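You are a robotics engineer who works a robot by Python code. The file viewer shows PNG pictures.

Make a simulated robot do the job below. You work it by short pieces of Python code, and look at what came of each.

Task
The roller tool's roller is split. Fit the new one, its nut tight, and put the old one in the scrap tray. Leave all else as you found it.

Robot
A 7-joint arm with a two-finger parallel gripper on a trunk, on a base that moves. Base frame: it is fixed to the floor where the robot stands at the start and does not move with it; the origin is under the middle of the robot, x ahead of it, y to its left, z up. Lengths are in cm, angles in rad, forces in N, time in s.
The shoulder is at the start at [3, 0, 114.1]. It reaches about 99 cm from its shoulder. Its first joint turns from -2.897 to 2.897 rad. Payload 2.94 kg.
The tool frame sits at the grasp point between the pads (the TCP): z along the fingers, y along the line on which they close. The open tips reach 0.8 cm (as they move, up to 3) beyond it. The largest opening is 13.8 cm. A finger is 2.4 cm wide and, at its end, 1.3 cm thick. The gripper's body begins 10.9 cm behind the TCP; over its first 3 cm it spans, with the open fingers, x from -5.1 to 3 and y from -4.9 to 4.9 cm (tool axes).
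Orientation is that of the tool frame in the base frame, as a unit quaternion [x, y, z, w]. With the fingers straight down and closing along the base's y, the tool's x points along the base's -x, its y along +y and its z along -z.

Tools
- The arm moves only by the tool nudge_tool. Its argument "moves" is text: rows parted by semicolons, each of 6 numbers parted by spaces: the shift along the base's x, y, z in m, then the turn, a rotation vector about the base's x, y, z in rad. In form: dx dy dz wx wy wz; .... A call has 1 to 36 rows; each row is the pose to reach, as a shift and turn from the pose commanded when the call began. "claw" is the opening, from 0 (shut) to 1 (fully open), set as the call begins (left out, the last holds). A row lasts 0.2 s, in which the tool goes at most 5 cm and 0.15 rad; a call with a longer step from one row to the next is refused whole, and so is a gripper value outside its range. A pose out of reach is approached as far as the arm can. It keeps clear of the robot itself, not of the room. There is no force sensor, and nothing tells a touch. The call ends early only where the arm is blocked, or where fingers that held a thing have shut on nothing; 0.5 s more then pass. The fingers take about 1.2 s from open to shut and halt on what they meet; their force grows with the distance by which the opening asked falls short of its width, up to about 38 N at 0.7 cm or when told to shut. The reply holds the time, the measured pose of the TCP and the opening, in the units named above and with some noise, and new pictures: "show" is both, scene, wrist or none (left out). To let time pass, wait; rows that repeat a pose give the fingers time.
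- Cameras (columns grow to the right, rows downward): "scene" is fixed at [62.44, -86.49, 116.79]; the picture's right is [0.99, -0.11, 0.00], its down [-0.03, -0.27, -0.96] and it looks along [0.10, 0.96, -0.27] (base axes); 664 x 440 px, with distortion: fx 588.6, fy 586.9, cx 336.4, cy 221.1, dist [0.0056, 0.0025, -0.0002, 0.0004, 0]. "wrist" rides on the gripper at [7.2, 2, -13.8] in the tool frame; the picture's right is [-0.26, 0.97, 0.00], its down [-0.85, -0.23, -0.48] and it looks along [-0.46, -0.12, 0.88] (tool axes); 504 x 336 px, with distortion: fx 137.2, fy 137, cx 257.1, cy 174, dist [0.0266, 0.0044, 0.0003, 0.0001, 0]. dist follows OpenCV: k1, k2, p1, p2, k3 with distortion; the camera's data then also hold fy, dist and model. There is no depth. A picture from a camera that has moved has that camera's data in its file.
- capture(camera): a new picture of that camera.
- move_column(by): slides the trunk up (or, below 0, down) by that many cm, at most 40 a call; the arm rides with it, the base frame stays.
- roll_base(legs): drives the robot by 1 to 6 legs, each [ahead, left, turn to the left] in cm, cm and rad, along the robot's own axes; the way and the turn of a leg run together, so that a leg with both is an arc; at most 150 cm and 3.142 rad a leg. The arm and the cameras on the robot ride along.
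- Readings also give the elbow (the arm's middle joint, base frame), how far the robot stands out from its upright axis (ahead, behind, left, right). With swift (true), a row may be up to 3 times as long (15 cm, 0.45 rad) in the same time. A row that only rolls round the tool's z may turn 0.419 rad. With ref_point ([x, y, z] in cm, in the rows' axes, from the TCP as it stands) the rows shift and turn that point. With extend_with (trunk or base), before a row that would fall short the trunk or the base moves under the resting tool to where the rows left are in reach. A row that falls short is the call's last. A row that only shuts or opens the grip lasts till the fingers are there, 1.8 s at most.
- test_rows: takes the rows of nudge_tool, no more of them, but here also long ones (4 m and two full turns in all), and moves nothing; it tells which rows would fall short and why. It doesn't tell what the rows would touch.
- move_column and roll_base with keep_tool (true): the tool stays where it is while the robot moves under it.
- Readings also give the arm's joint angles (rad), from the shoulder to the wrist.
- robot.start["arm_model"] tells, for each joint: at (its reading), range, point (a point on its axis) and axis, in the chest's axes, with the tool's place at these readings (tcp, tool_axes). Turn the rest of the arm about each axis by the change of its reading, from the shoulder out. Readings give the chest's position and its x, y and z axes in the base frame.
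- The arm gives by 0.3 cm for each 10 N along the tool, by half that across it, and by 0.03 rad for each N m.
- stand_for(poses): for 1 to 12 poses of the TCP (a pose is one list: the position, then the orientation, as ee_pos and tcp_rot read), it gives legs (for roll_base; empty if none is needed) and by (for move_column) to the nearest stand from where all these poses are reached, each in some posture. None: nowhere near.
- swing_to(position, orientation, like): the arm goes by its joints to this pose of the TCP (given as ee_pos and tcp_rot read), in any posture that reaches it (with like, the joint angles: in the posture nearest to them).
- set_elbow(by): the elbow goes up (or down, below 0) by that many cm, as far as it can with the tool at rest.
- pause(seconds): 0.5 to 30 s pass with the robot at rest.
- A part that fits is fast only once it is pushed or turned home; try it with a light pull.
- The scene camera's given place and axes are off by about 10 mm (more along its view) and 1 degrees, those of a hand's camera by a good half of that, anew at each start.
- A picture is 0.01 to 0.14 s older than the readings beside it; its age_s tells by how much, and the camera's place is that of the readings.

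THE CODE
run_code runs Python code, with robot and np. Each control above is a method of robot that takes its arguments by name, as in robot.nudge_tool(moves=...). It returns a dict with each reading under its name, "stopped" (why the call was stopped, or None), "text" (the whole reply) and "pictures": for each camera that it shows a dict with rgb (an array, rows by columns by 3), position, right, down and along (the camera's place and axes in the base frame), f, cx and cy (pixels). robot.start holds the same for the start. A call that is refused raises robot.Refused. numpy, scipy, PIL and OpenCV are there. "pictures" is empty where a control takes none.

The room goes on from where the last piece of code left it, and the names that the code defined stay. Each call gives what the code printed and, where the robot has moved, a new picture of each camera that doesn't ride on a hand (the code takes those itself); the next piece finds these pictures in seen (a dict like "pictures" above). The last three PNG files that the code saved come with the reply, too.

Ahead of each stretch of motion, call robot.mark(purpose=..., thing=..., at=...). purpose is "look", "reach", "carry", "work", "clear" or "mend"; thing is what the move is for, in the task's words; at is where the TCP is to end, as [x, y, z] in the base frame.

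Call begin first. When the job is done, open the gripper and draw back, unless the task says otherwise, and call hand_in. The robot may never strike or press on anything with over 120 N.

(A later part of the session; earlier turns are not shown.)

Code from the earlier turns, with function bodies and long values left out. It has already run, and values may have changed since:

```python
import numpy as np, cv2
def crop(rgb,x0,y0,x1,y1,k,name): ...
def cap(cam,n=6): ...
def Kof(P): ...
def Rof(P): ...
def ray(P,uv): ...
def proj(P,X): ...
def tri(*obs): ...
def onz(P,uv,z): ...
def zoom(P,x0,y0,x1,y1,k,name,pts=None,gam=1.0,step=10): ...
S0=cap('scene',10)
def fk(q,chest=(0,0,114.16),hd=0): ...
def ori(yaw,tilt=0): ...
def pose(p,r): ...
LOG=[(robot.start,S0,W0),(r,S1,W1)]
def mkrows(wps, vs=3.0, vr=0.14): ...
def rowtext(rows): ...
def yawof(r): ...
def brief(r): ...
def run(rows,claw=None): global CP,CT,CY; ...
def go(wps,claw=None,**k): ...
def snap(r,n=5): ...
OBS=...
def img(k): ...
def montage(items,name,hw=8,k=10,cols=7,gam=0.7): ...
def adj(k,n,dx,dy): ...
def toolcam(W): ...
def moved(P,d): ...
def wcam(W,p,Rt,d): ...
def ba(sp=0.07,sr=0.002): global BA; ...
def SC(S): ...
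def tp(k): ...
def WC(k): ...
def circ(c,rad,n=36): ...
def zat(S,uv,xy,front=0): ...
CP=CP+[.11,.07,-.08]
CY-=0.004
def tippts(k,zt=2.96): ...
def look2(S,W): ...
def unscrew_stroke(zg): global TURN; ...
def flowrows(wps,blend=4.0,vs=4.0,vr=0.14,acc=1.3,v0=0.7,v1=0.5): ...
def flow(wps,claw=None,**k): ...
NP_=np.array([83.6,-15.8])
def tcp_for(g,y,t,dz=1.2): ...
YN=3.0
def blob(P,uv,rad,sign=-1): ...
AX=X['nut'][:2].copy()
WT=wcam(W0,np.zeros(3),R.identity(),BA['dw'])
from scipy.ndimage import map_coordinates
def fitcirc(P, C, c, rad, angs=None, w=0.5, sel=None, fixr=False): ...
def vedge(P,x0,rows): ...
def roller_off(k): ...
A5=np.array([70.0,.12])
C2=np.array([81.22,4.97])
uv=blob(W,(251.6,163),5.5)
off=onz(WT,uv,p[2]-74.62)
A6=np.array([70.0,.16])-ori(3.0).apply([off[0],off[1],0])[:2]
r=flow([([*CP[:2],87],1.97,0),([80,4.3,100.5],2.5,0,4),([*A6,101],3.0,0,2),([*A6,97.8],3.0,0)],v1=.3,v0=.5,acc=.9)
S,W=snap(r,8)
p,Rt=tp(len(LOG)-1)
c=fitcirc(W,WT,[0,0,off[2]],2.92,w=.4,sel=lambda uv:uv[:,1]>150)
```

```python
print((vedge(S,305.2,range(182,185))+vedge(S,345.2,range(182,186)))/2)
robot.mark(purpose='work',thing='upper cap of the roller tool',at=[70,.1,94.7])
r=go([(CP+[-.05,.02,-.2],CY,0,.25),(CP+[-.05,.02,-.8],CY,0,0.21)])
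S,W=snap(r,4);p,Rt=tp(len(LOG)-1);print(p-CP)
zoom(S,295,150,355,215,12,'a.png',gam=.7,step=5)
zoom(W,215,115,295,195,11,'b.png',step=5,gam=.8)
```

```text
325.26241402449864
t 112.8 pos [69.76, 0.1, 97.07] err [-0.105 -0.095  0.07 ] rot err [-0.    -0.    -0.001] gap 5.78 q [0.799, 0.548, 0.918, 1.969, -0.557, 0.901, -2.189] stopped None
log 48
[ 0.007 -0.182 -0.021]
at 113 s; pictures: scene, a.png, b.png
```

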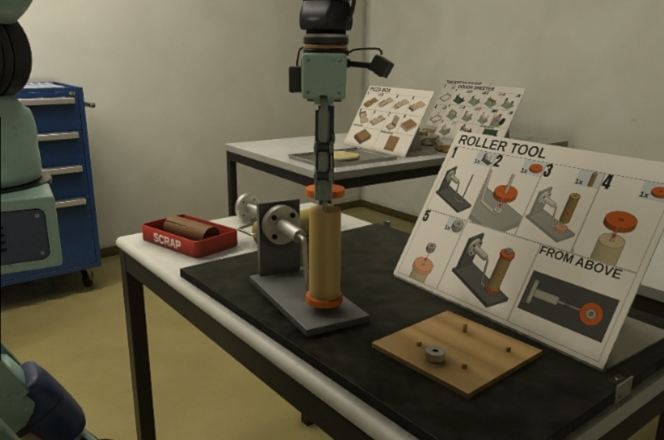

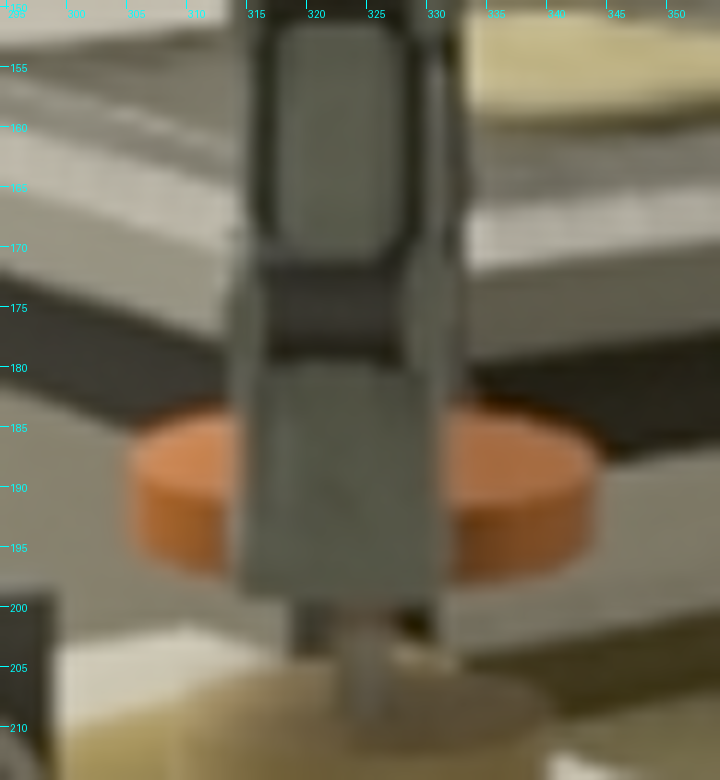

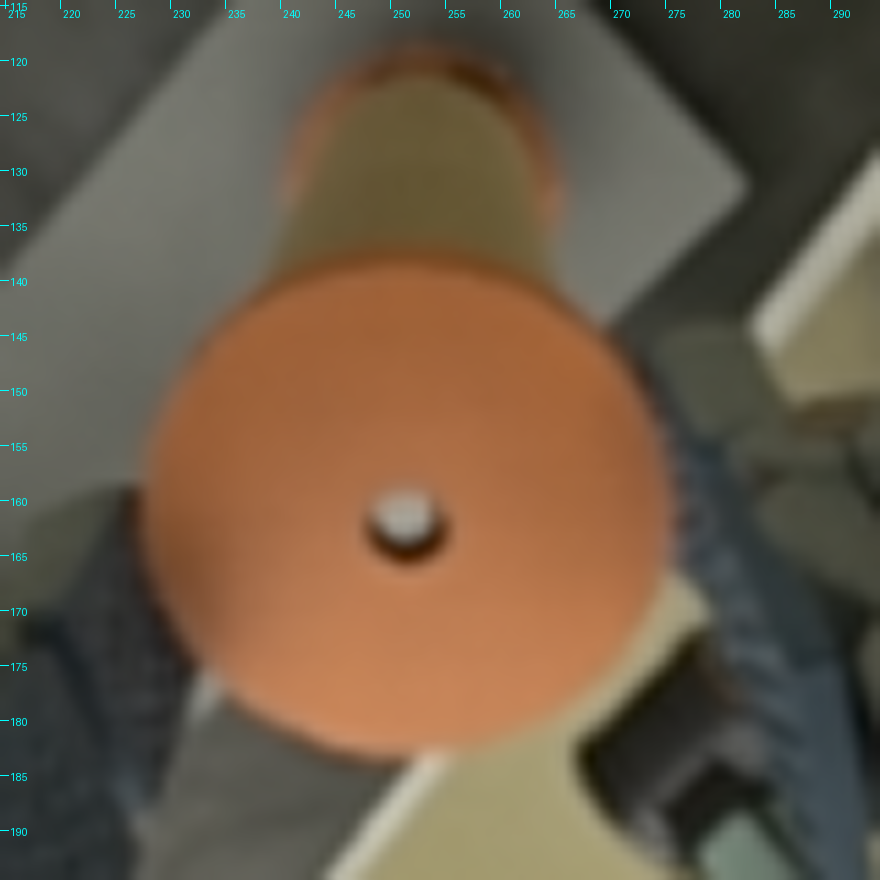

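```python
A6=CP[:2]+[.03,0]
r=flow([([*A6,94.42],3.0,0)],vs=.9,acc=.3,v0=.5,v1=.15)
S,W=snap(r,4);print(tp(len(LOG)-1)[0])
assert r['ee_pos'][2]<95.0
robot.mark(purpose='clear',thing='upper cap of the roller tool',at=[70,.1,99])
r=go([([*A6,94.7],3.0,0)],claw=0.53)
r=go([([*A6,98.5],3.0,0,2.0)])
robot.mark(purpose='reach',thing='nut',at=[83.54,-15.83,77.7])
r=flow([([*A6,100],3.0,0,1.5),([81.5,-14,97],2.2,0,7),([*NP_,86],1.9,0),([83.58,-15.75,77.62],1.9,0)],claw=0.32,v1=.3,v0=1.5,acc=1.0)
S,W=snap(r,5);p,Rt=tp(len(LOG)-1);uv=blob(W,(251.6,164.3),5.5);print(p,uv,onz(WT,uv,p[2]-75.95),OBS[22])
montage([(LOG[23][1],'before',(325,203)),(S,'now',(325,203))],'a.png',hw=24,k=11,cols=2)
zoom(W,190,100,320,220,6,'b.png',gam=.8)
```

```text
t 114.0 pos [69.88, -0.02, 94.85] err [-0.015 -0.215  0.43 ] rot err [ 0.004 -0.002 -0.001] gap 5.78 q [0.768, 0.586, 0.878, 1.984, -0.6, 0.852, -2.155] stopped None
log 49
[69.935  0.051 94.762]
t 114.7 pos [69.88, -0.01, 94.84] err [-0.015 -0.205  0.14 ] rot err [ 0.002 -0.002  0.002] gap 7.26 q [0.77, 0.585, 0.88, 1.986, -0.599, 0.85, -2.157] stopped None
t 115.7 pos [69.87, 0.2, 98.53] err [-0.025  0.005  0.03 ] rot err [ 0.002 -0.002  0.002] gap 7.26 q [0.817, 0.522, 0.941, 1.957, -0.525, 0.927, -2.21] stopped None
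t 119.3 pos [83.51, -15.85, 77.69] err [-0.07 -0.1   0.07] rot err [0.005 0.004 0.006] gap 4.38 q [0.717, 1.037, 0.426, 1.534, -0.578, 0.702, -1.531] stopped None
log 50
[ 83.541 -15.816  77.596] (251.38, 163.94) [0.126 0.001 1.646] {'nutB': (251.58, 164.46)}
at 119 s; pictures: scene, a.png, b.png
```

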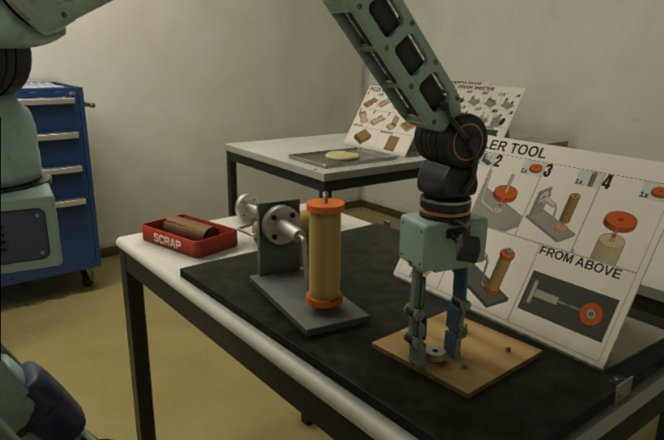

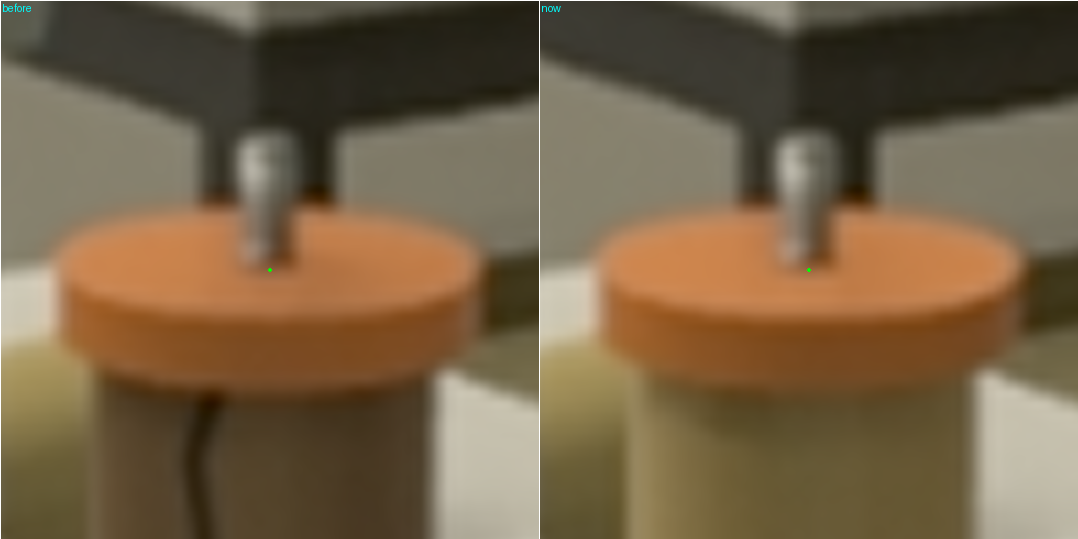

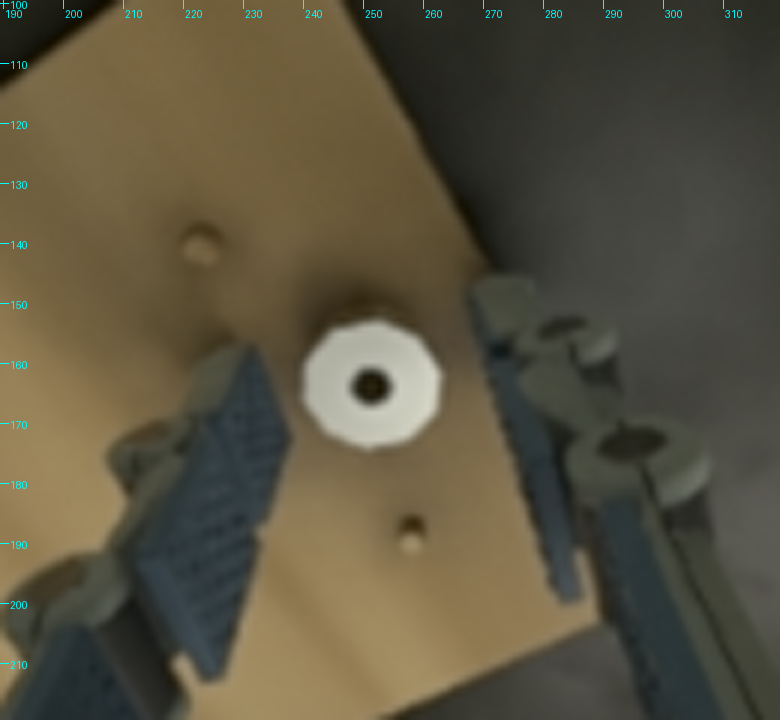

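```python
r=go([(CP+[.025,-.075,0],CY,0)],claw=0)
if r['finger_gap']>2.75: r=go([(CP,CY,0)],claw=0)
S,W=snap(r,5);p,Rt=tp(len(LOG)-1);uv=blob(W,(251.6,164),5.5);off=onz(WT,uv,1.69);print(p,uv,off)
YW=3.85
A7=np.array([69.99,.18])-ori(YW).apply([off[0],off[1],0])[:2]
rows=flowrows([([*CP[:2],86],2.0,0),([81,-13,99.5],2.8,0,5),([*A7,101.5],YW,0,2),([*A7,97.95],YW,0)],v1=.3,v0=.5,acc=.9)
print(len(rows),robot.test_rows(moves=rowtext(rows))['text'])
robot.mark(purpose='carry',thing='nut',at=[70,.1,96.5])
r=run(rows)
S,W=snap(r,8);p,Rt=tp(len(LOG)-1)
print(p,'nut-AX',(p+Rt.apply(off))[:2]-AX)
c=fitcirc(W,WC(-1),[*AX,92.4],2.93,w=.4,sel=lambda uv:(uv[:,1]<150)&(uv[:,1]>136));print('cap seen',c,c[0][:2]-AX)
zoom(S,295,150,355,215,14,'a.png',gam=.7,step=5,pts=proj(SC(S),circ([*AX,p[2]-1.69],1.33,24)))
zoom(W,215,115,295,195,11,'b.png',step=5,gam=.8,pts=proj(WC(-1),np.vstack([circ([*AX,92.68],2.92),[[*AX,94.4]]])))
```

```text
t 120.0 pos [83.55, -16.01, 77.72] err [-0.055 -0.185  0.1  ] rot err [0.003 0.    0.005] gap 2.51 q [0.721, 1.033, 0.426, 1.536, -0.578, 0.702, -1.532] stopped None
log 51
[ 83.524 -15.971  77.666] (251.68, 164.8) [-0.009 -0.003  1.69 ]
22 every row is in reach
t 124.8 pos [70.04, 0.08, 97.95] err [ 0.041 -0.104  0.   ] rot err [0.002 0.005 0.003] gap 2.51 q [0.984, 0.733, 1.229, 1.953, -0.801, 1.065, -2.847] stopped None
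log 52
[70.062  0.11  97.942] nut-AX [0.067 0.018]
cap seen (array([70.057,  0.023, 92.4  ]), np.float64(2.928043817713531), np.float64(0.08593818157779927)) [ 0.08  -0.069]
at 125 s; pictures: scene, a.png, b.png
```

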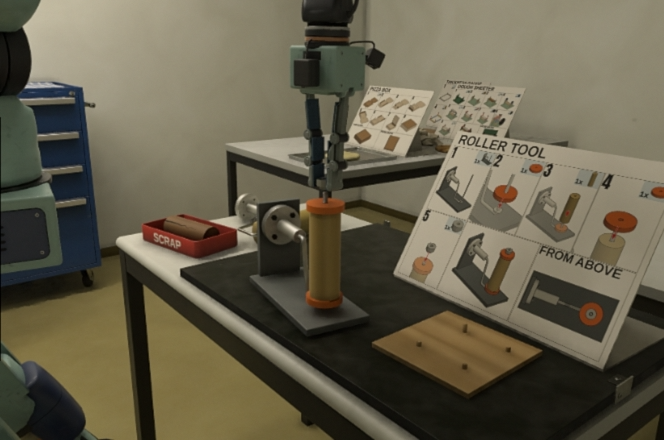

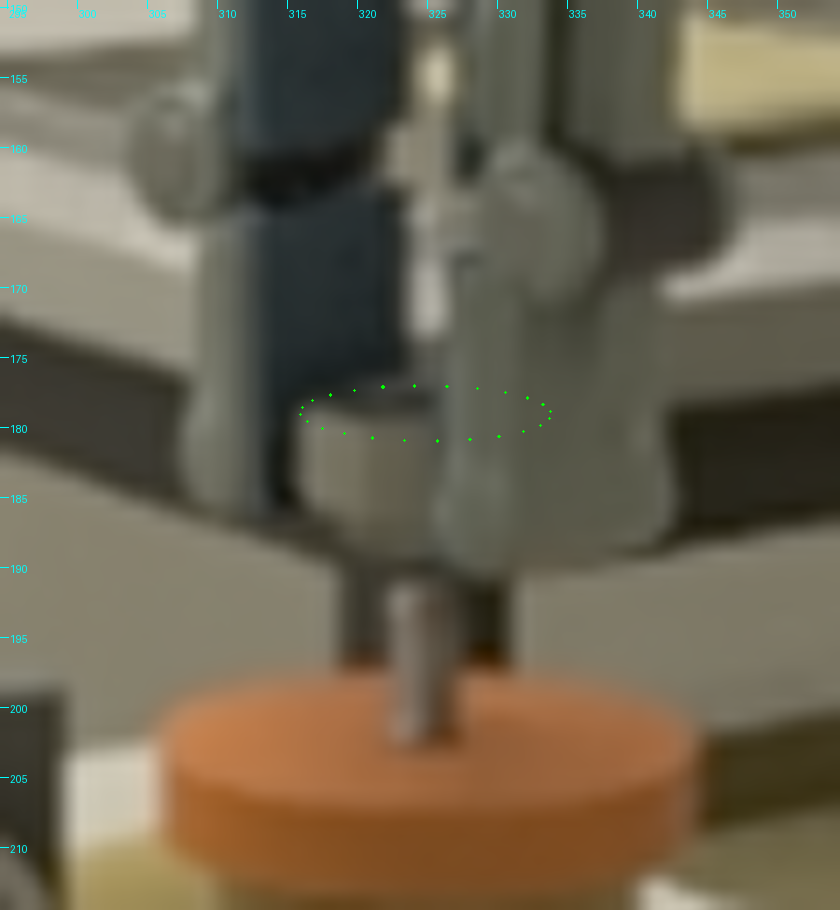

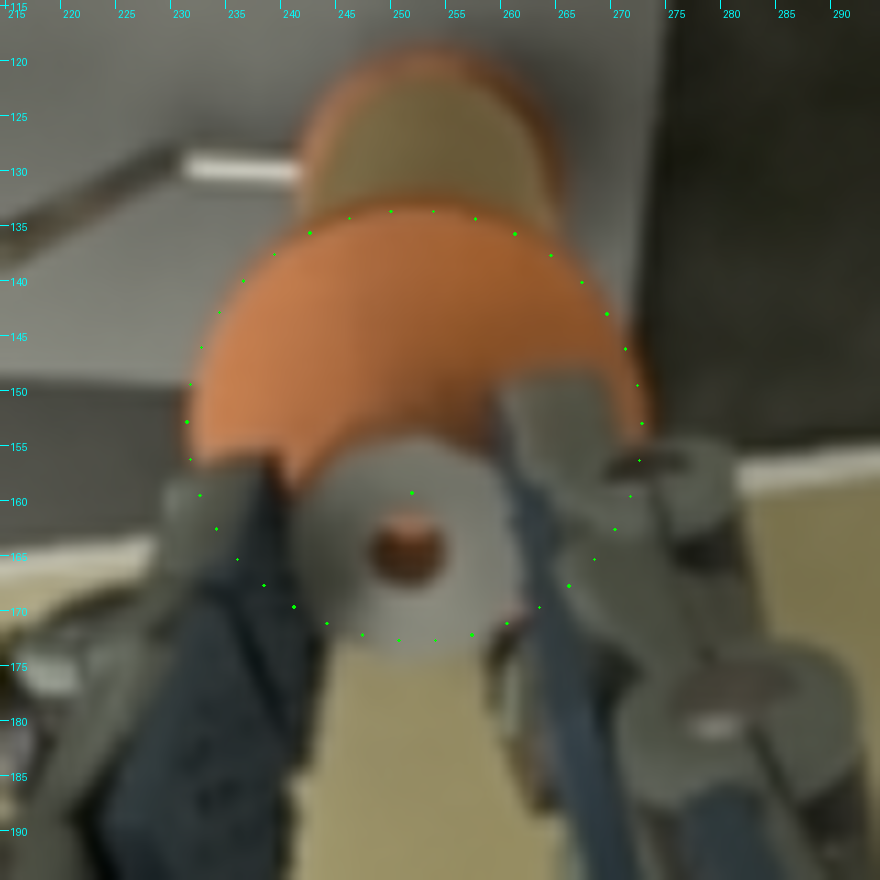

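```python
robot.mark(purpose='work',thing='nut',at=[70,.1,96.4])
A7=CP[:2]+[0,-.02]
r=go([([*A7,97.1],YW,0,.22)])
S,W=snap(r,3);e=tp(len(LOG)-1)[0][2]-CP[2];print(e)
if e<0.2:
    r=go([([*A7,96.25],YW,0,.22)])
    S,W=snap(r,5)
look2(S,W)
```

```text
t 125.8 pos [69.95, -0.05, 97.23] err [-0.049 -0.214  0.13 ] rot err [0.001 0.003 0.003] gap 2.51 q [0.974, 0.744, 1.211, 1.96, -0.817, 1.049, -2.836] stopped None
log 53
0.05156375433435301
t 126.8 pos [69.82, -0.08, 96.45] err [-0.179 -0.244  0.2  ] rot err [0.    0.004 0.   ] gap 2.51 q [0.967, 0.75, 1.197, 1.969, -0.829, 1.033, -2.827] stopped None
log 54
[69.913  0.025 96.392] [69.999  0.164 96.25 ] 3.85
at 127 s; pictures: scene, a.png, b.png
```

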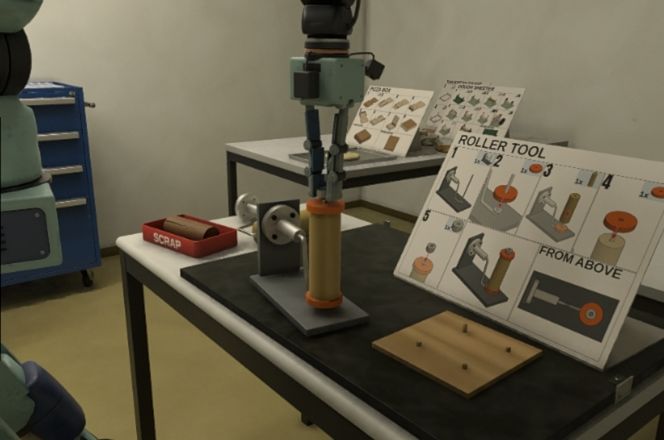

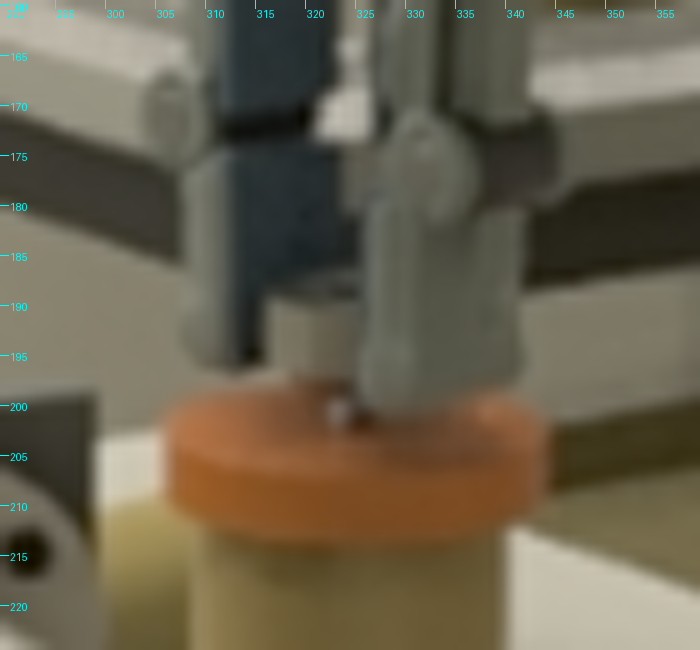

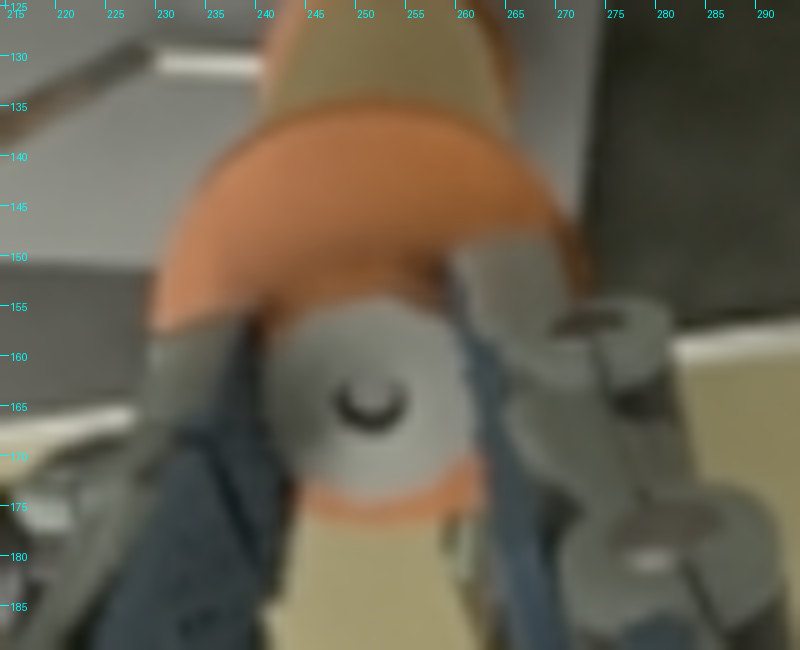

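```python
A2=np.array([70.02,.15])
r=go([([*A2,96.15],YW-0.5,0),([*A2,96.05],YW-2*np.pi,0)],vr=0.35)
S,W=snap(r,5);look2(S,W)
montage([(LOG[k][1],str(k),(322,195)) for k in (4,8,11,14,17,54,-1)],'c.png',hw=12,k=12,cols=4)
```

```text
t 131.1 pos [70.0, -0.11, 96.24] err [-0.02 -0.26  0.19] rot err [-0.001  0.004  0.   ] gap 2.51 q [-0.108, 0.403, -0.206, 1.967, 0.113, 0.785, 2.672] stopped None
log 55
[70.006  0.038 96.24 ] [70.02  0.15 96.05] -2.433185307179586
at 131 s; pictures: scene, a.png, b.png, c.png
```

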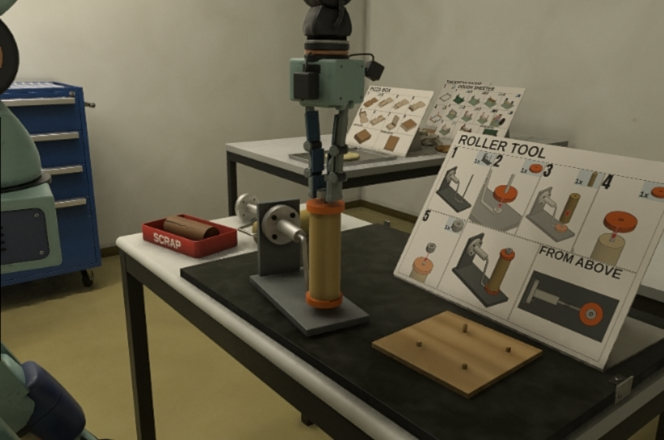

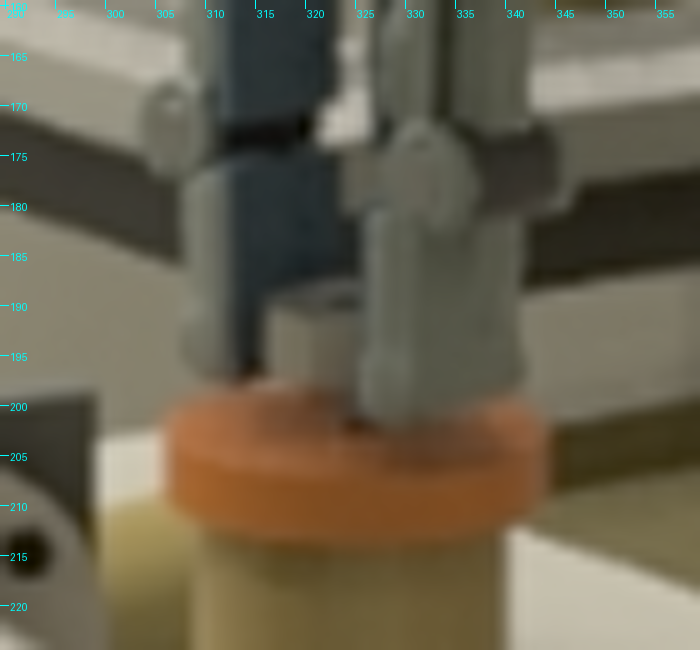

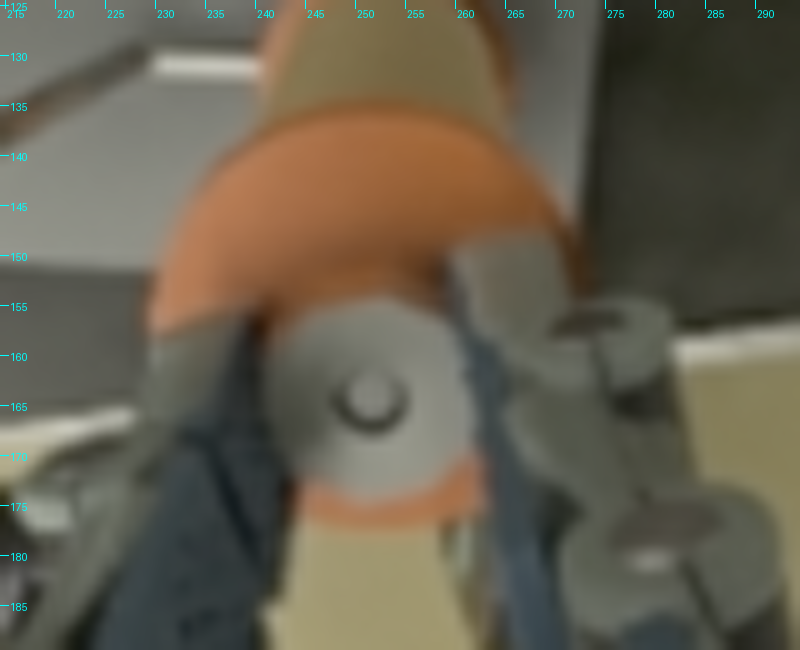

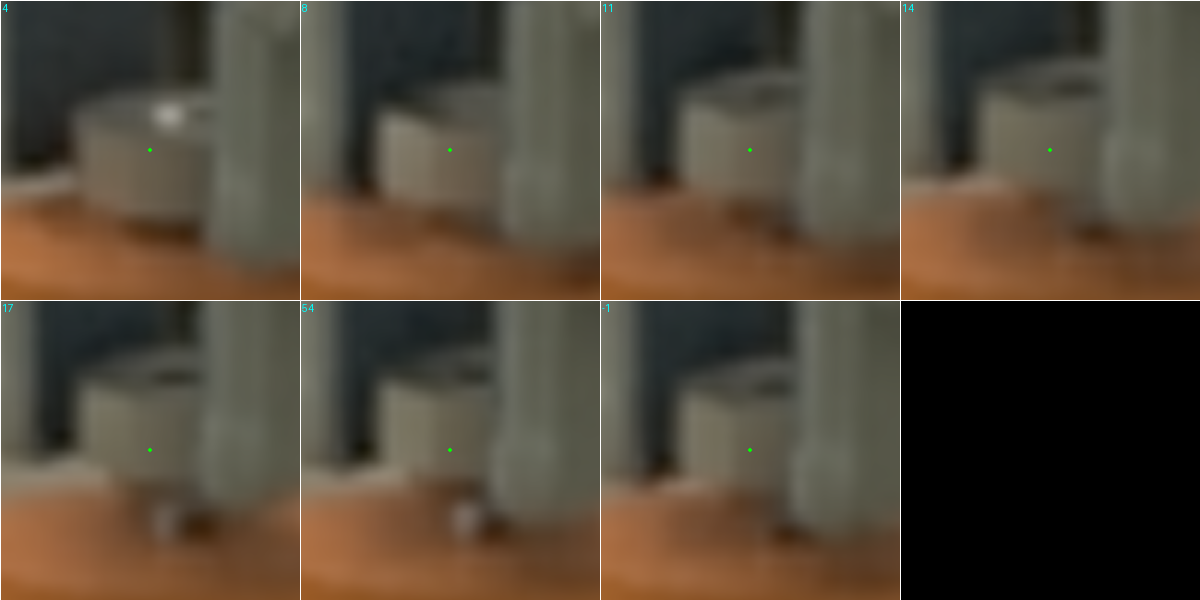

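```python
def regrip(zg,y=YW):
    go([([*A2,zg],CY,0)],claw=0.3)
    r=go([([*A2,zg],y,0)],vr=0.41); snap(r,3)
    r=go([([*A2,zg],CY,0)],claw=0)
    return r
robot.mark(purpose='work',thing='nut',at=[70,.1,96.0])
ks=[]
for zg in (96.27,96.15):
    regrip(zg)
    r=go([([*A2,zg-.14],YW-2*np.pi,0)],vr=0.38)
    S,W=snap(r,5);ks.append(len(LOG)-1)
    if r['stopped']: break
look2(S,W)
montage([(LOG[k][1],str(k),(322,195)) for k in (4,8,11,14,3,ks[-1],ks[0],55)],'c.png',hw=12,k=12,cols=4)
```

```text
t 131.9 pos [70.15, 0.03, 96.32] err [ 0.13 -0.12  0.05] rot err [-0.001  0.004 -0.002] gap 4.16 q [-0.108, 0.405, -0.206, 1.963, 0.113, 0.787, 2.676] stopped None
t 135.6 pos [69.93, 0.01, 96.32] err [-0.09 -0.14  0.05] rot err [-0.003 -0.003  0.005] gap 4.16 q [0.958, 0.738, 1.185, 1.97, -0.824, 1.023, -2.831] stopped None
log 56
t 136.3 pos [69.99, 0.01, 96.33] err [-0.03 -0.14  0.06] rot err [-0.001 -0.003  0.005] gap 2.47 q [0.956, 0.738, 1.183, 1.972, -0.826, 1.021, -2.829] stopped None
t 140.1 pos [70.01, 0.04, 96.16] err [-0.01 -0.11  0.03] rot err [0.    0.    0.007] gap 2.47 q [-0.117, 0.403, -0.215, 1.972, 0.117, 0.778, 2.665] stopped None
log 57
t 140.7 pos [70.0, 0.08, 96.28] err [-0.02 -0.07  0.13] rot err [0.    0.    0.005] gap 4.17 q [-0.117, 0.401, -0.216, 1.97, 0.115, 0.78, 2.667] stopped None
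t 144.4 pos [69.93, 0.02, 96.19] err [-0.09 -0.13  0.04] rot err [ 0.004 -0.     0.005] gap 4.17 q [0.965, 0.745, 1.189, 1.976, -0.827, 1.018, -2.829] stopped None
log 58
t 145.1 pos [69.98, 0.0, 96.19] err [-0.04 -0.15  0.04] rot err [ 0.001 -0.002  0.011] gap 2.45 q [0.963, 0.745, 1.189, 1.974, -0.829, 1.019, -2.833] stopped None
t 148.9 pos [69.92, -0.07, 95.98] err [-0.1  -0.22 -0.03] rot err [0.001 0.003 0.   ] gap 2.45 q [-0.122, 0.407, -0.223, 1.972, 0.127, 0.778, 2.66] stopped None
log 59
[69.972 -0.01  95.952] [70.02  0.15 96.01] -2.433185307179586
at 149 s; pictures: scene, a.png, b.png, c.png
```

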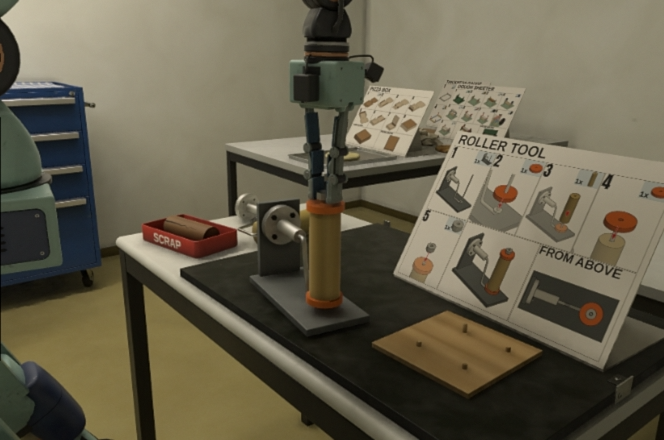

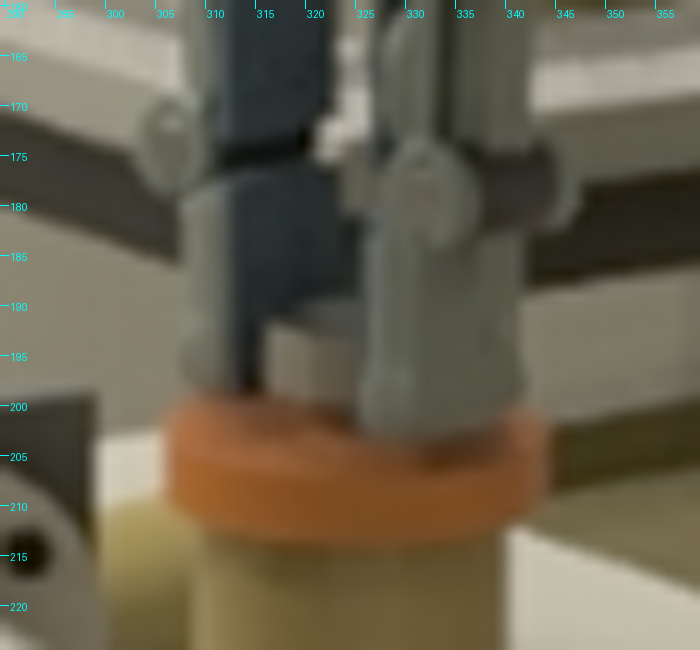

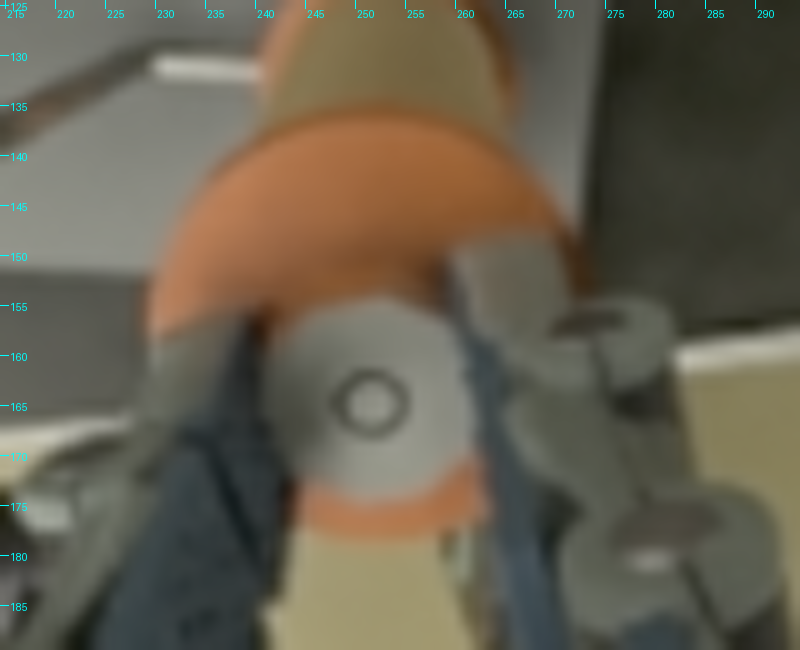

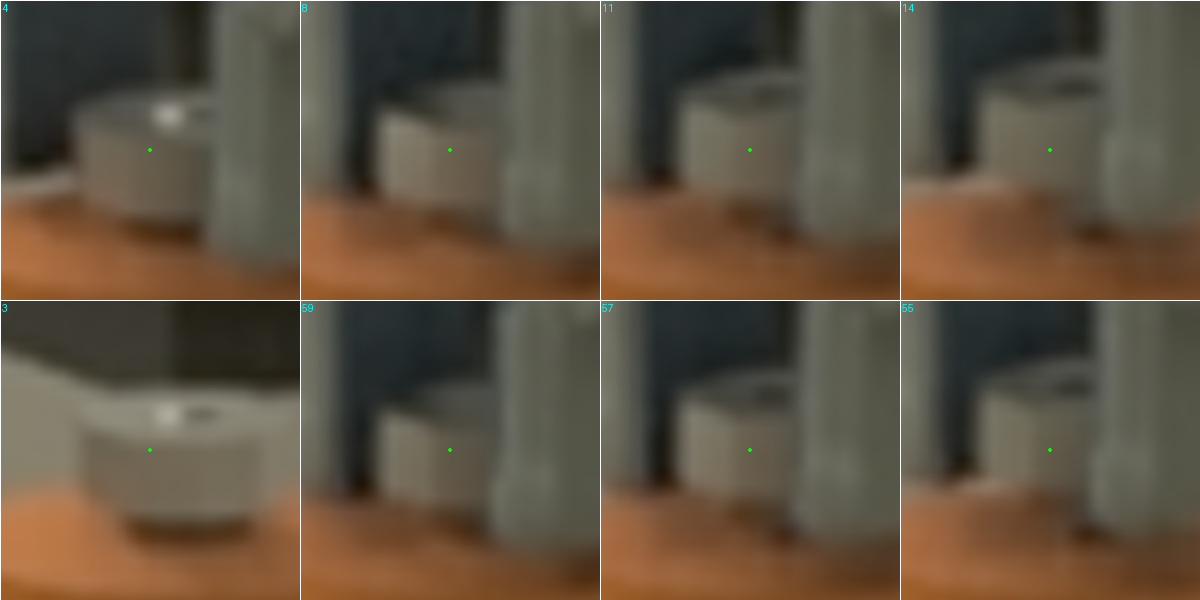

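```python
robot.mark(purpose='work',thing='nut',at=[70,.1,95.9])
r=regrip(96.03);g0=r['finger_gap']
def lag(k=-1):
    k=k%len(LOG);p,Rt=tp(k);c=LOG[k][2]['cmd'];return (Rt*ori(c[1],c[2]).inv()).as_rotvec()[2]
ks=[]
for a,v in [(5.2,.38),(5.8,.2),(6.2,.2),(6.55,.18)]:
    r=go([([*A2,95.9],YW-a,0)],vr=v)
    S,W=snap(r,4);ks.append(len(LOG)-1);print(a,'lag',lag())
    if lag()>0.018 or r['finger_gap']>g0+.06 or r['stopped']: break
montage([(LOG[k][2],str(k),(251.6,164.5)) for k in [5,59]+ks],'b.png',hw=15,k=11,cols=3,gam=1)
montage([(LOG[k][1],str(k),(322,195)) for k in [5,59]+ks],'c.png',hw=12,k=12,cols=3)
```

```text
t 149.6 pos [70.11, 0.08, 96.14] err [ 0.09 -0.07  0.11] rot err [ 0.001 -0.002  0.005] gap 4.16 q [-0.122, 0.405, -0.223, 1.972, 0.126, 0.777, 2.66] stopped None
t 153.4 pos [70.15, 0.04, 96.17] err [ 0.13 -0.11  0.14] rot err [-0.001 -0.003  0.005] gap 4.16 q [0.951, 0.738, 1.171, 1.97, -0.822, 1.012, -2.838] stopped None
log 60
t 154.2 pos [70.11, 0.08, 96.15] err [ 0.09 -0.07  0.12] rot err [-0.001 -0.003  0.005] gap 2.46 q [0.951, 0.738, 1.171, 1.972, -0.82, 1.012, -2.836] stopped None
t 157.6 pos [70.03, -0.01, 95.9] err [ 0.01 -0.16  0.  ] rot err [0.001 0.002 0.   ] gap 2.46 q [0.086, 0.4, 0.024, 1.97, -0.009, 0.773, 1.693] stopped None
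log 61
5.2 lag -0.00019045835657828614
t 158.8 pos [70.05, -0.02, 95.89] err [ 0.03 -0.17 -0.01] rot err [0.004 0.001 0.002] gap 2.46 q [-0.031, 0.4, -0.115, 1.972, 0.066, 0.771, 2.229] stopped None
log 62
5.8 lag 0.0008547515180321202
t 159.5 pos [70.07, -0.02, 95.88] err [ 0.05 -0.17 -0.02] rot err [0.   0.   0.01] gap 2.46 q [-0.108, 0.405, -0.208, 1.974, 0.117, 0.773, 2.576] stopped None
log 63
6.2 lag 0.00922753953110415
t 160.2 pos [70.0, -0.02, 96.03] err [-0.02 -0.17  0.13] rot err [0.    0.    0.012] gap 2.65 q [-0.15, 0.408, -0.255, 1.976, 0.143, 0.771, 2.902] stopped None
log 64
6.55 lag 0.01214498683573065
at 160 s; pictures: scene, b.png, c.png
```

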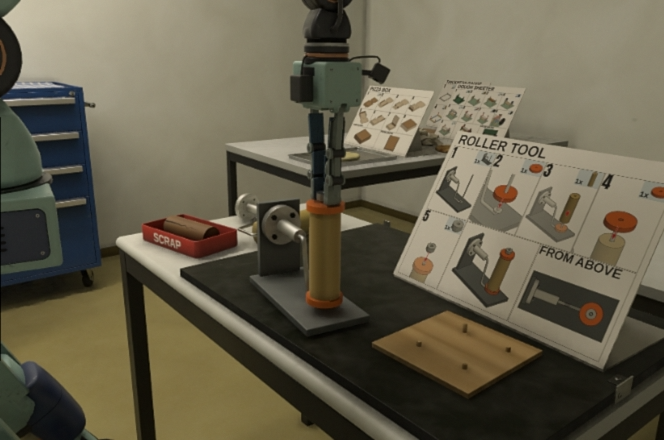

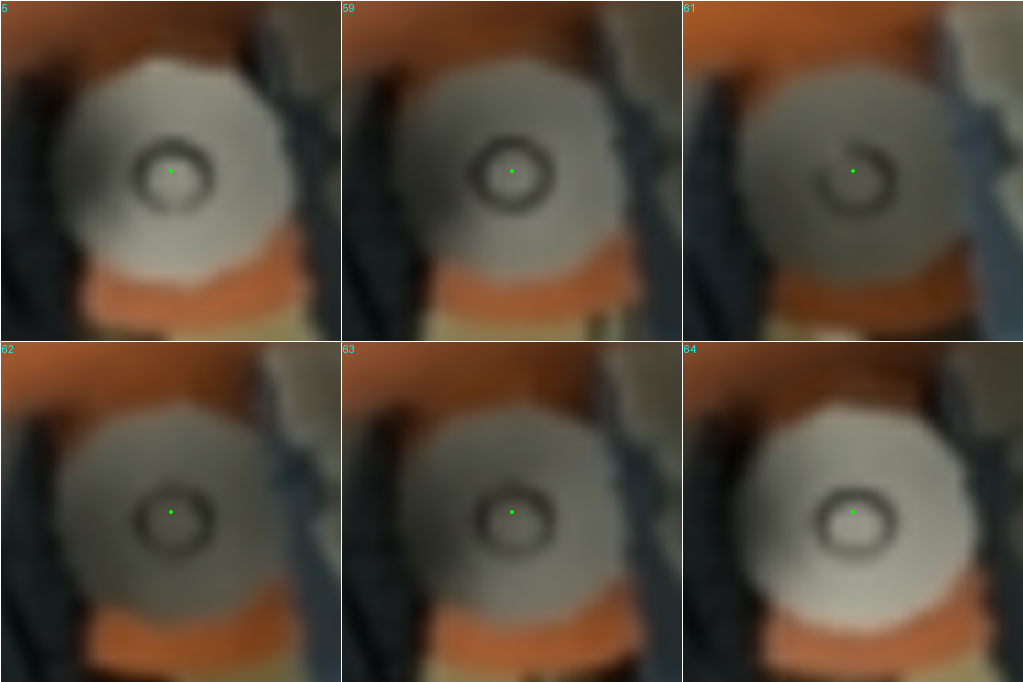

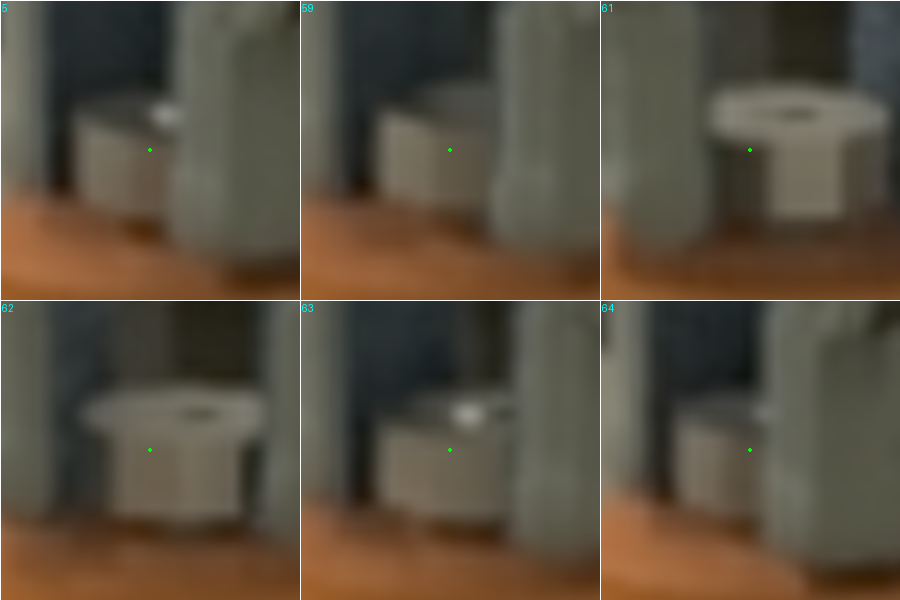

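```python
def phase(W,zt=1.65):
    c=onz(WT,blob(W,(251.7,165.3),5.5),zt);a=np.r_[np.linspace(-.75,.75,40),np.pi+np.linspace(-.75,.75,40)];s=np.linspace(1.0,1.7,57);E=[]
    for t in a:
        uv=proj(WT,c+s[:,None]*[np.cos(t),np.sin(t),0]);v=np.array([map_coordinates(W['rgbf'][...,i],[uv[:,1],uv[:,0]],order=3) for i in range(3)]).T
        d=np.linalg.norm(np.diff(v,axis=0),axis=1);k=np.clip(d-.5*d.max(),0,None);E.append((k*s[1:]).sum()/k.sum())
    out=[]
    for n in (10,12):
        A=np.c_[np.cos(n*a),np.sin(n*a),a*0+1,np.cos(a),np.sin(a),np.cos(2*a),np.sin(2*a)];x=np.linalg.lstsq(A,E,rcond=None)[0];out+=[np.arctan2(x[1],x[0])/n,np.hypot(*x[:2])]
    return np.array(out)
for k in (5,7,59,61,62,63,64): print(k,phase(LOG[k][2]))
robot.mark(purpose='work',thing='nut',at=[70,.1,96.3])
r=go([([*A2,96.35],CY,0,.25)])
S,W=snap(r,6);print(tp(len(LOG)-1)[0],phase(W))
montage([(LOG[k][1],str(k),(322,195)) for k in [5,64,-1]],'c.png',hw=12,k=12,cols=3)
```

```text
5 [0.104 0.044 0.13  0.071]
7 [-0.213  0.023 -0.203  0.018]
59 [0.195 0.08  0.119 0.041]
61 [-0.237  0.077 -0.124  0.07 ]
62 [-0.201  0.031 -0.168  0.03 ]
63 [0.193 0.033 0.064 0.041]
64 [0.25  0.07  0.116 0.07 ]
t 160.8 pos [69.99, -0.02, 96.03] err [-0.03 -0.17 -0.32] rot err [ 0.    -0.002  0.012] gap 2.65 q [-0.152, 0.405, -0.257, 1.977, 0.143, 0.771, 2.902] stopped None
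log 65
[69.994  0.072 95.892] [0.242 0.065 0.107 0.067]
at 161 s; pictures: scene, c.png
```

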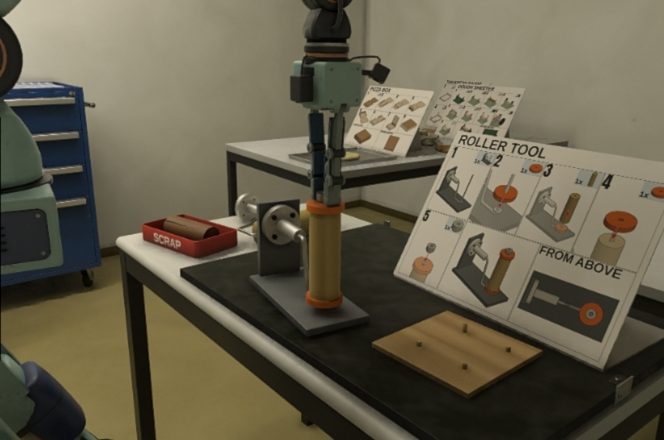

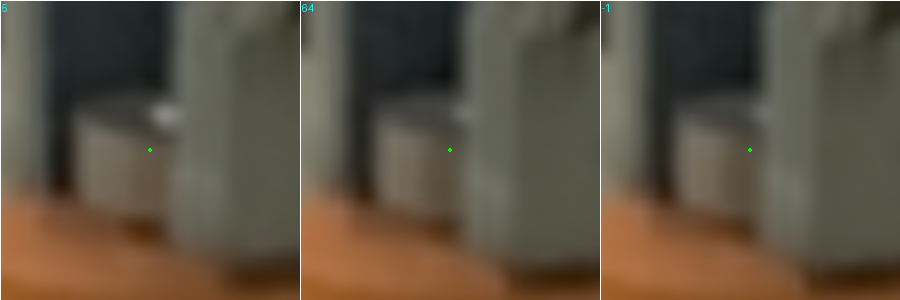

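```python
robot.mark(purpose='clear',thing='nut',at=[70,.1,96.1])
r=go([([*A2,96.05],CY,0)],claw=0.3)
S,W=snap(r,10)
def phase2(W,zt=1.7):
    c=onz(WT,blob(W,(251.7,165.0),5.5),zt);a=np.arange(180)*np.pi/90;s=np.linspace(1.0,1.65,53);E=[]
    g=W['rgbf']@[.299,.587,.114]
    for t in a:
        uv=proj(WT,c+s[:,None]*[np.cos(t),np.sin(t),0]);v=map_coordinates(g,[uv[:,1],uv[:,0]],order=3)
        d=np.abs(np.diff(v));k=np.clip(d-.5*d.max(),0,None);E.append((k*s[1:]).sum()/k.sum())
    return {n:(round(float(np.angle(z)/n),3),round(float(abs(z)),3)) for n in (8,10,12) for z in [2*np.mean(np.array(E)*np.exp(1j*n*a))]}
for k in (4,9,22,50,56,58,60,-1): print(k,phase2(LOG[k][2]))
montage([(LOG[k][2],str(k),(251.6,164.5)) for k in [4,9,50,58,60,-1]],'b.png',hw=15,k=11,cols=3,gam=1)
montage([(LOG[k][1],str(k),(322,195)) for k in [4,9,-1]],'c.png',hw=12,k=12,cols=3)
```

```text
t 161.6 pos [69.93, -0.05, 96.25] err [-0.09 -0.2   0.2 ] rot err [-0.001 -0.004  0.004] gap 4.12 q [-0.155, 0.403, -0.26, 1.976, 0.143, 0.777, 2.911] stopped None
log 66
4 {8: (0.157, 0.003), 10: (0.166, 0.014), 12: (-0.083, 0.002)}
9 {8: (-0.09, 0.003), 10: (0.167, 0.022), 12: (0.091, 0.001)}
22 {8: (0.296, 0.002), 10: (-0.273, 0.025), 12: (0.019, 0.002)}
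50 {8: (-0.204, 0.003), 10: (-0.271, 0.02), 12: (0.017, 0.003)}
56 {8: (-0.286, 0.007), 10: (-0.22, 0.027), 12: (-0.166, 0.009)}
58 {8: (0.162, 0.004), 10: (-0.229, 0.021), 12: (-0.148, 0.002)}
60 {8: (0.356, 0.002), 10: (-0.204, 0.02), 12: (-0.125, 0.004)}
-1 {8: (0.074, 0.004), 10: (0.148, 0.01), 12: (0.165, 0.001)}
at 162 s; pictures: scene, b.png, c.png
```

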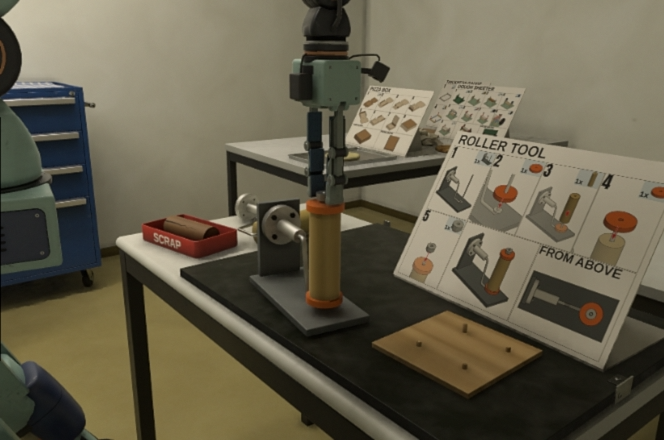

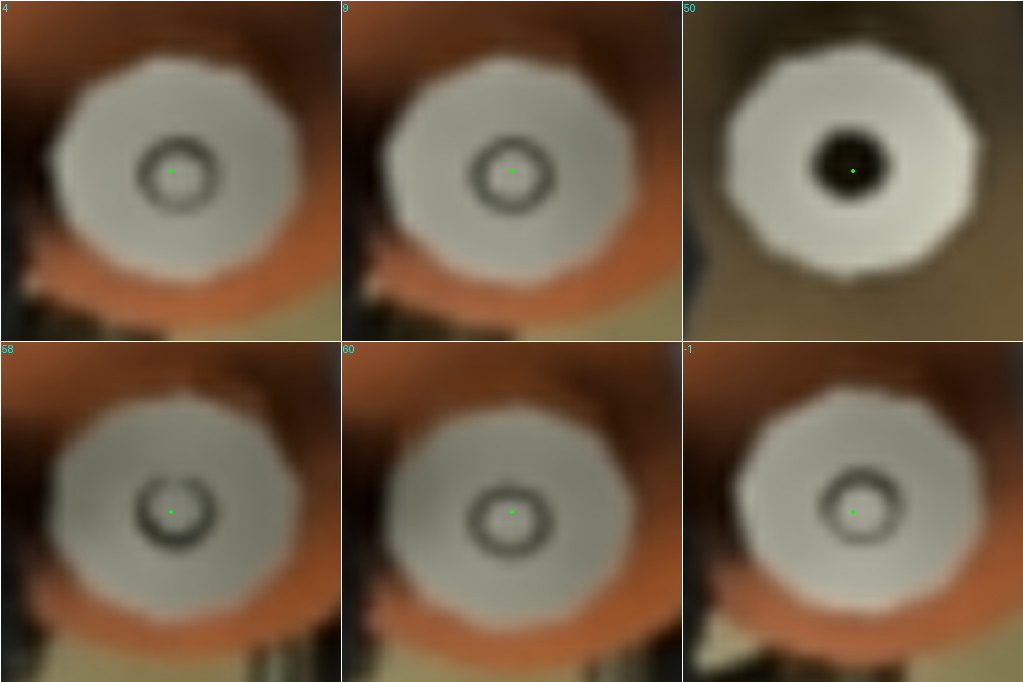

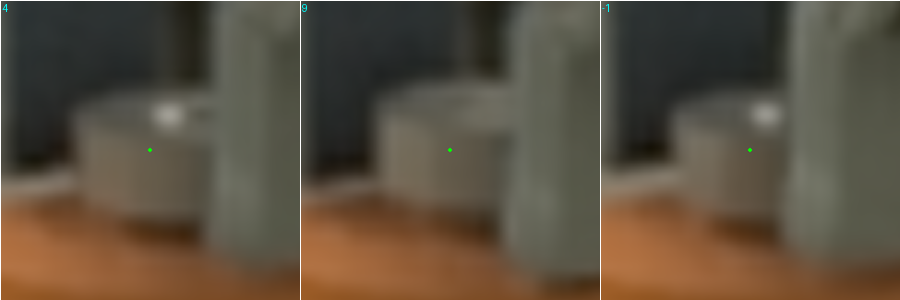

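```python
robot.mark(purpose='clear',thing='nut',at=[62,-4,110])
r=flow([([*A2,105],CY,0,4),([62,-4,110],CY+0.3,0)],claw=1.0)
S,W=snap(r,10)
zoom(S,120,160,560,410,3,'a.png',gam=.8,step=50)
zoom(W,0,0,504,336,2,'b.png',step=50)
montage([(S0,'start',(325,203)),(S,'now',(325,203)),(S0,'start',(325,300)),(S,'now',(325,300))],'c.png',hw=24,k=10,cols=2)
for P in (S0,S): print(P['rgbf'][186:216,319:331].mean((1,2)).round())
```

```text
t 163.6 pos [61.93, -3.99, 110.08] err [-0.07  0.01  0.08] rot err [ 0.    -0.006  0.006] gap 13.81 q [-0.187, -0.033, -0.279, 2.077, -0.01, 1.093, 2.707] stopped None
log 67
[ 22.  22.  21.  25.  59. 100.  98. 100.  88.  70.  68.  68.  68.  68.
  67.  44.  36.  49.  65.  70.  72.  65.  54.  52.  52.  52.  52.  52.
  38.  26.]
[ 22.  22.  21.  25.  60. 101. 104. 103.  89.  71.  68.  69.  68.  69.
  67.  42.  34.  49.  66.  72.  78.  69.  54.  50.  51.  51.  51.  50.
  44.  40.]
at 164 s; pictures: scene, a.png, b.png, c.png
```

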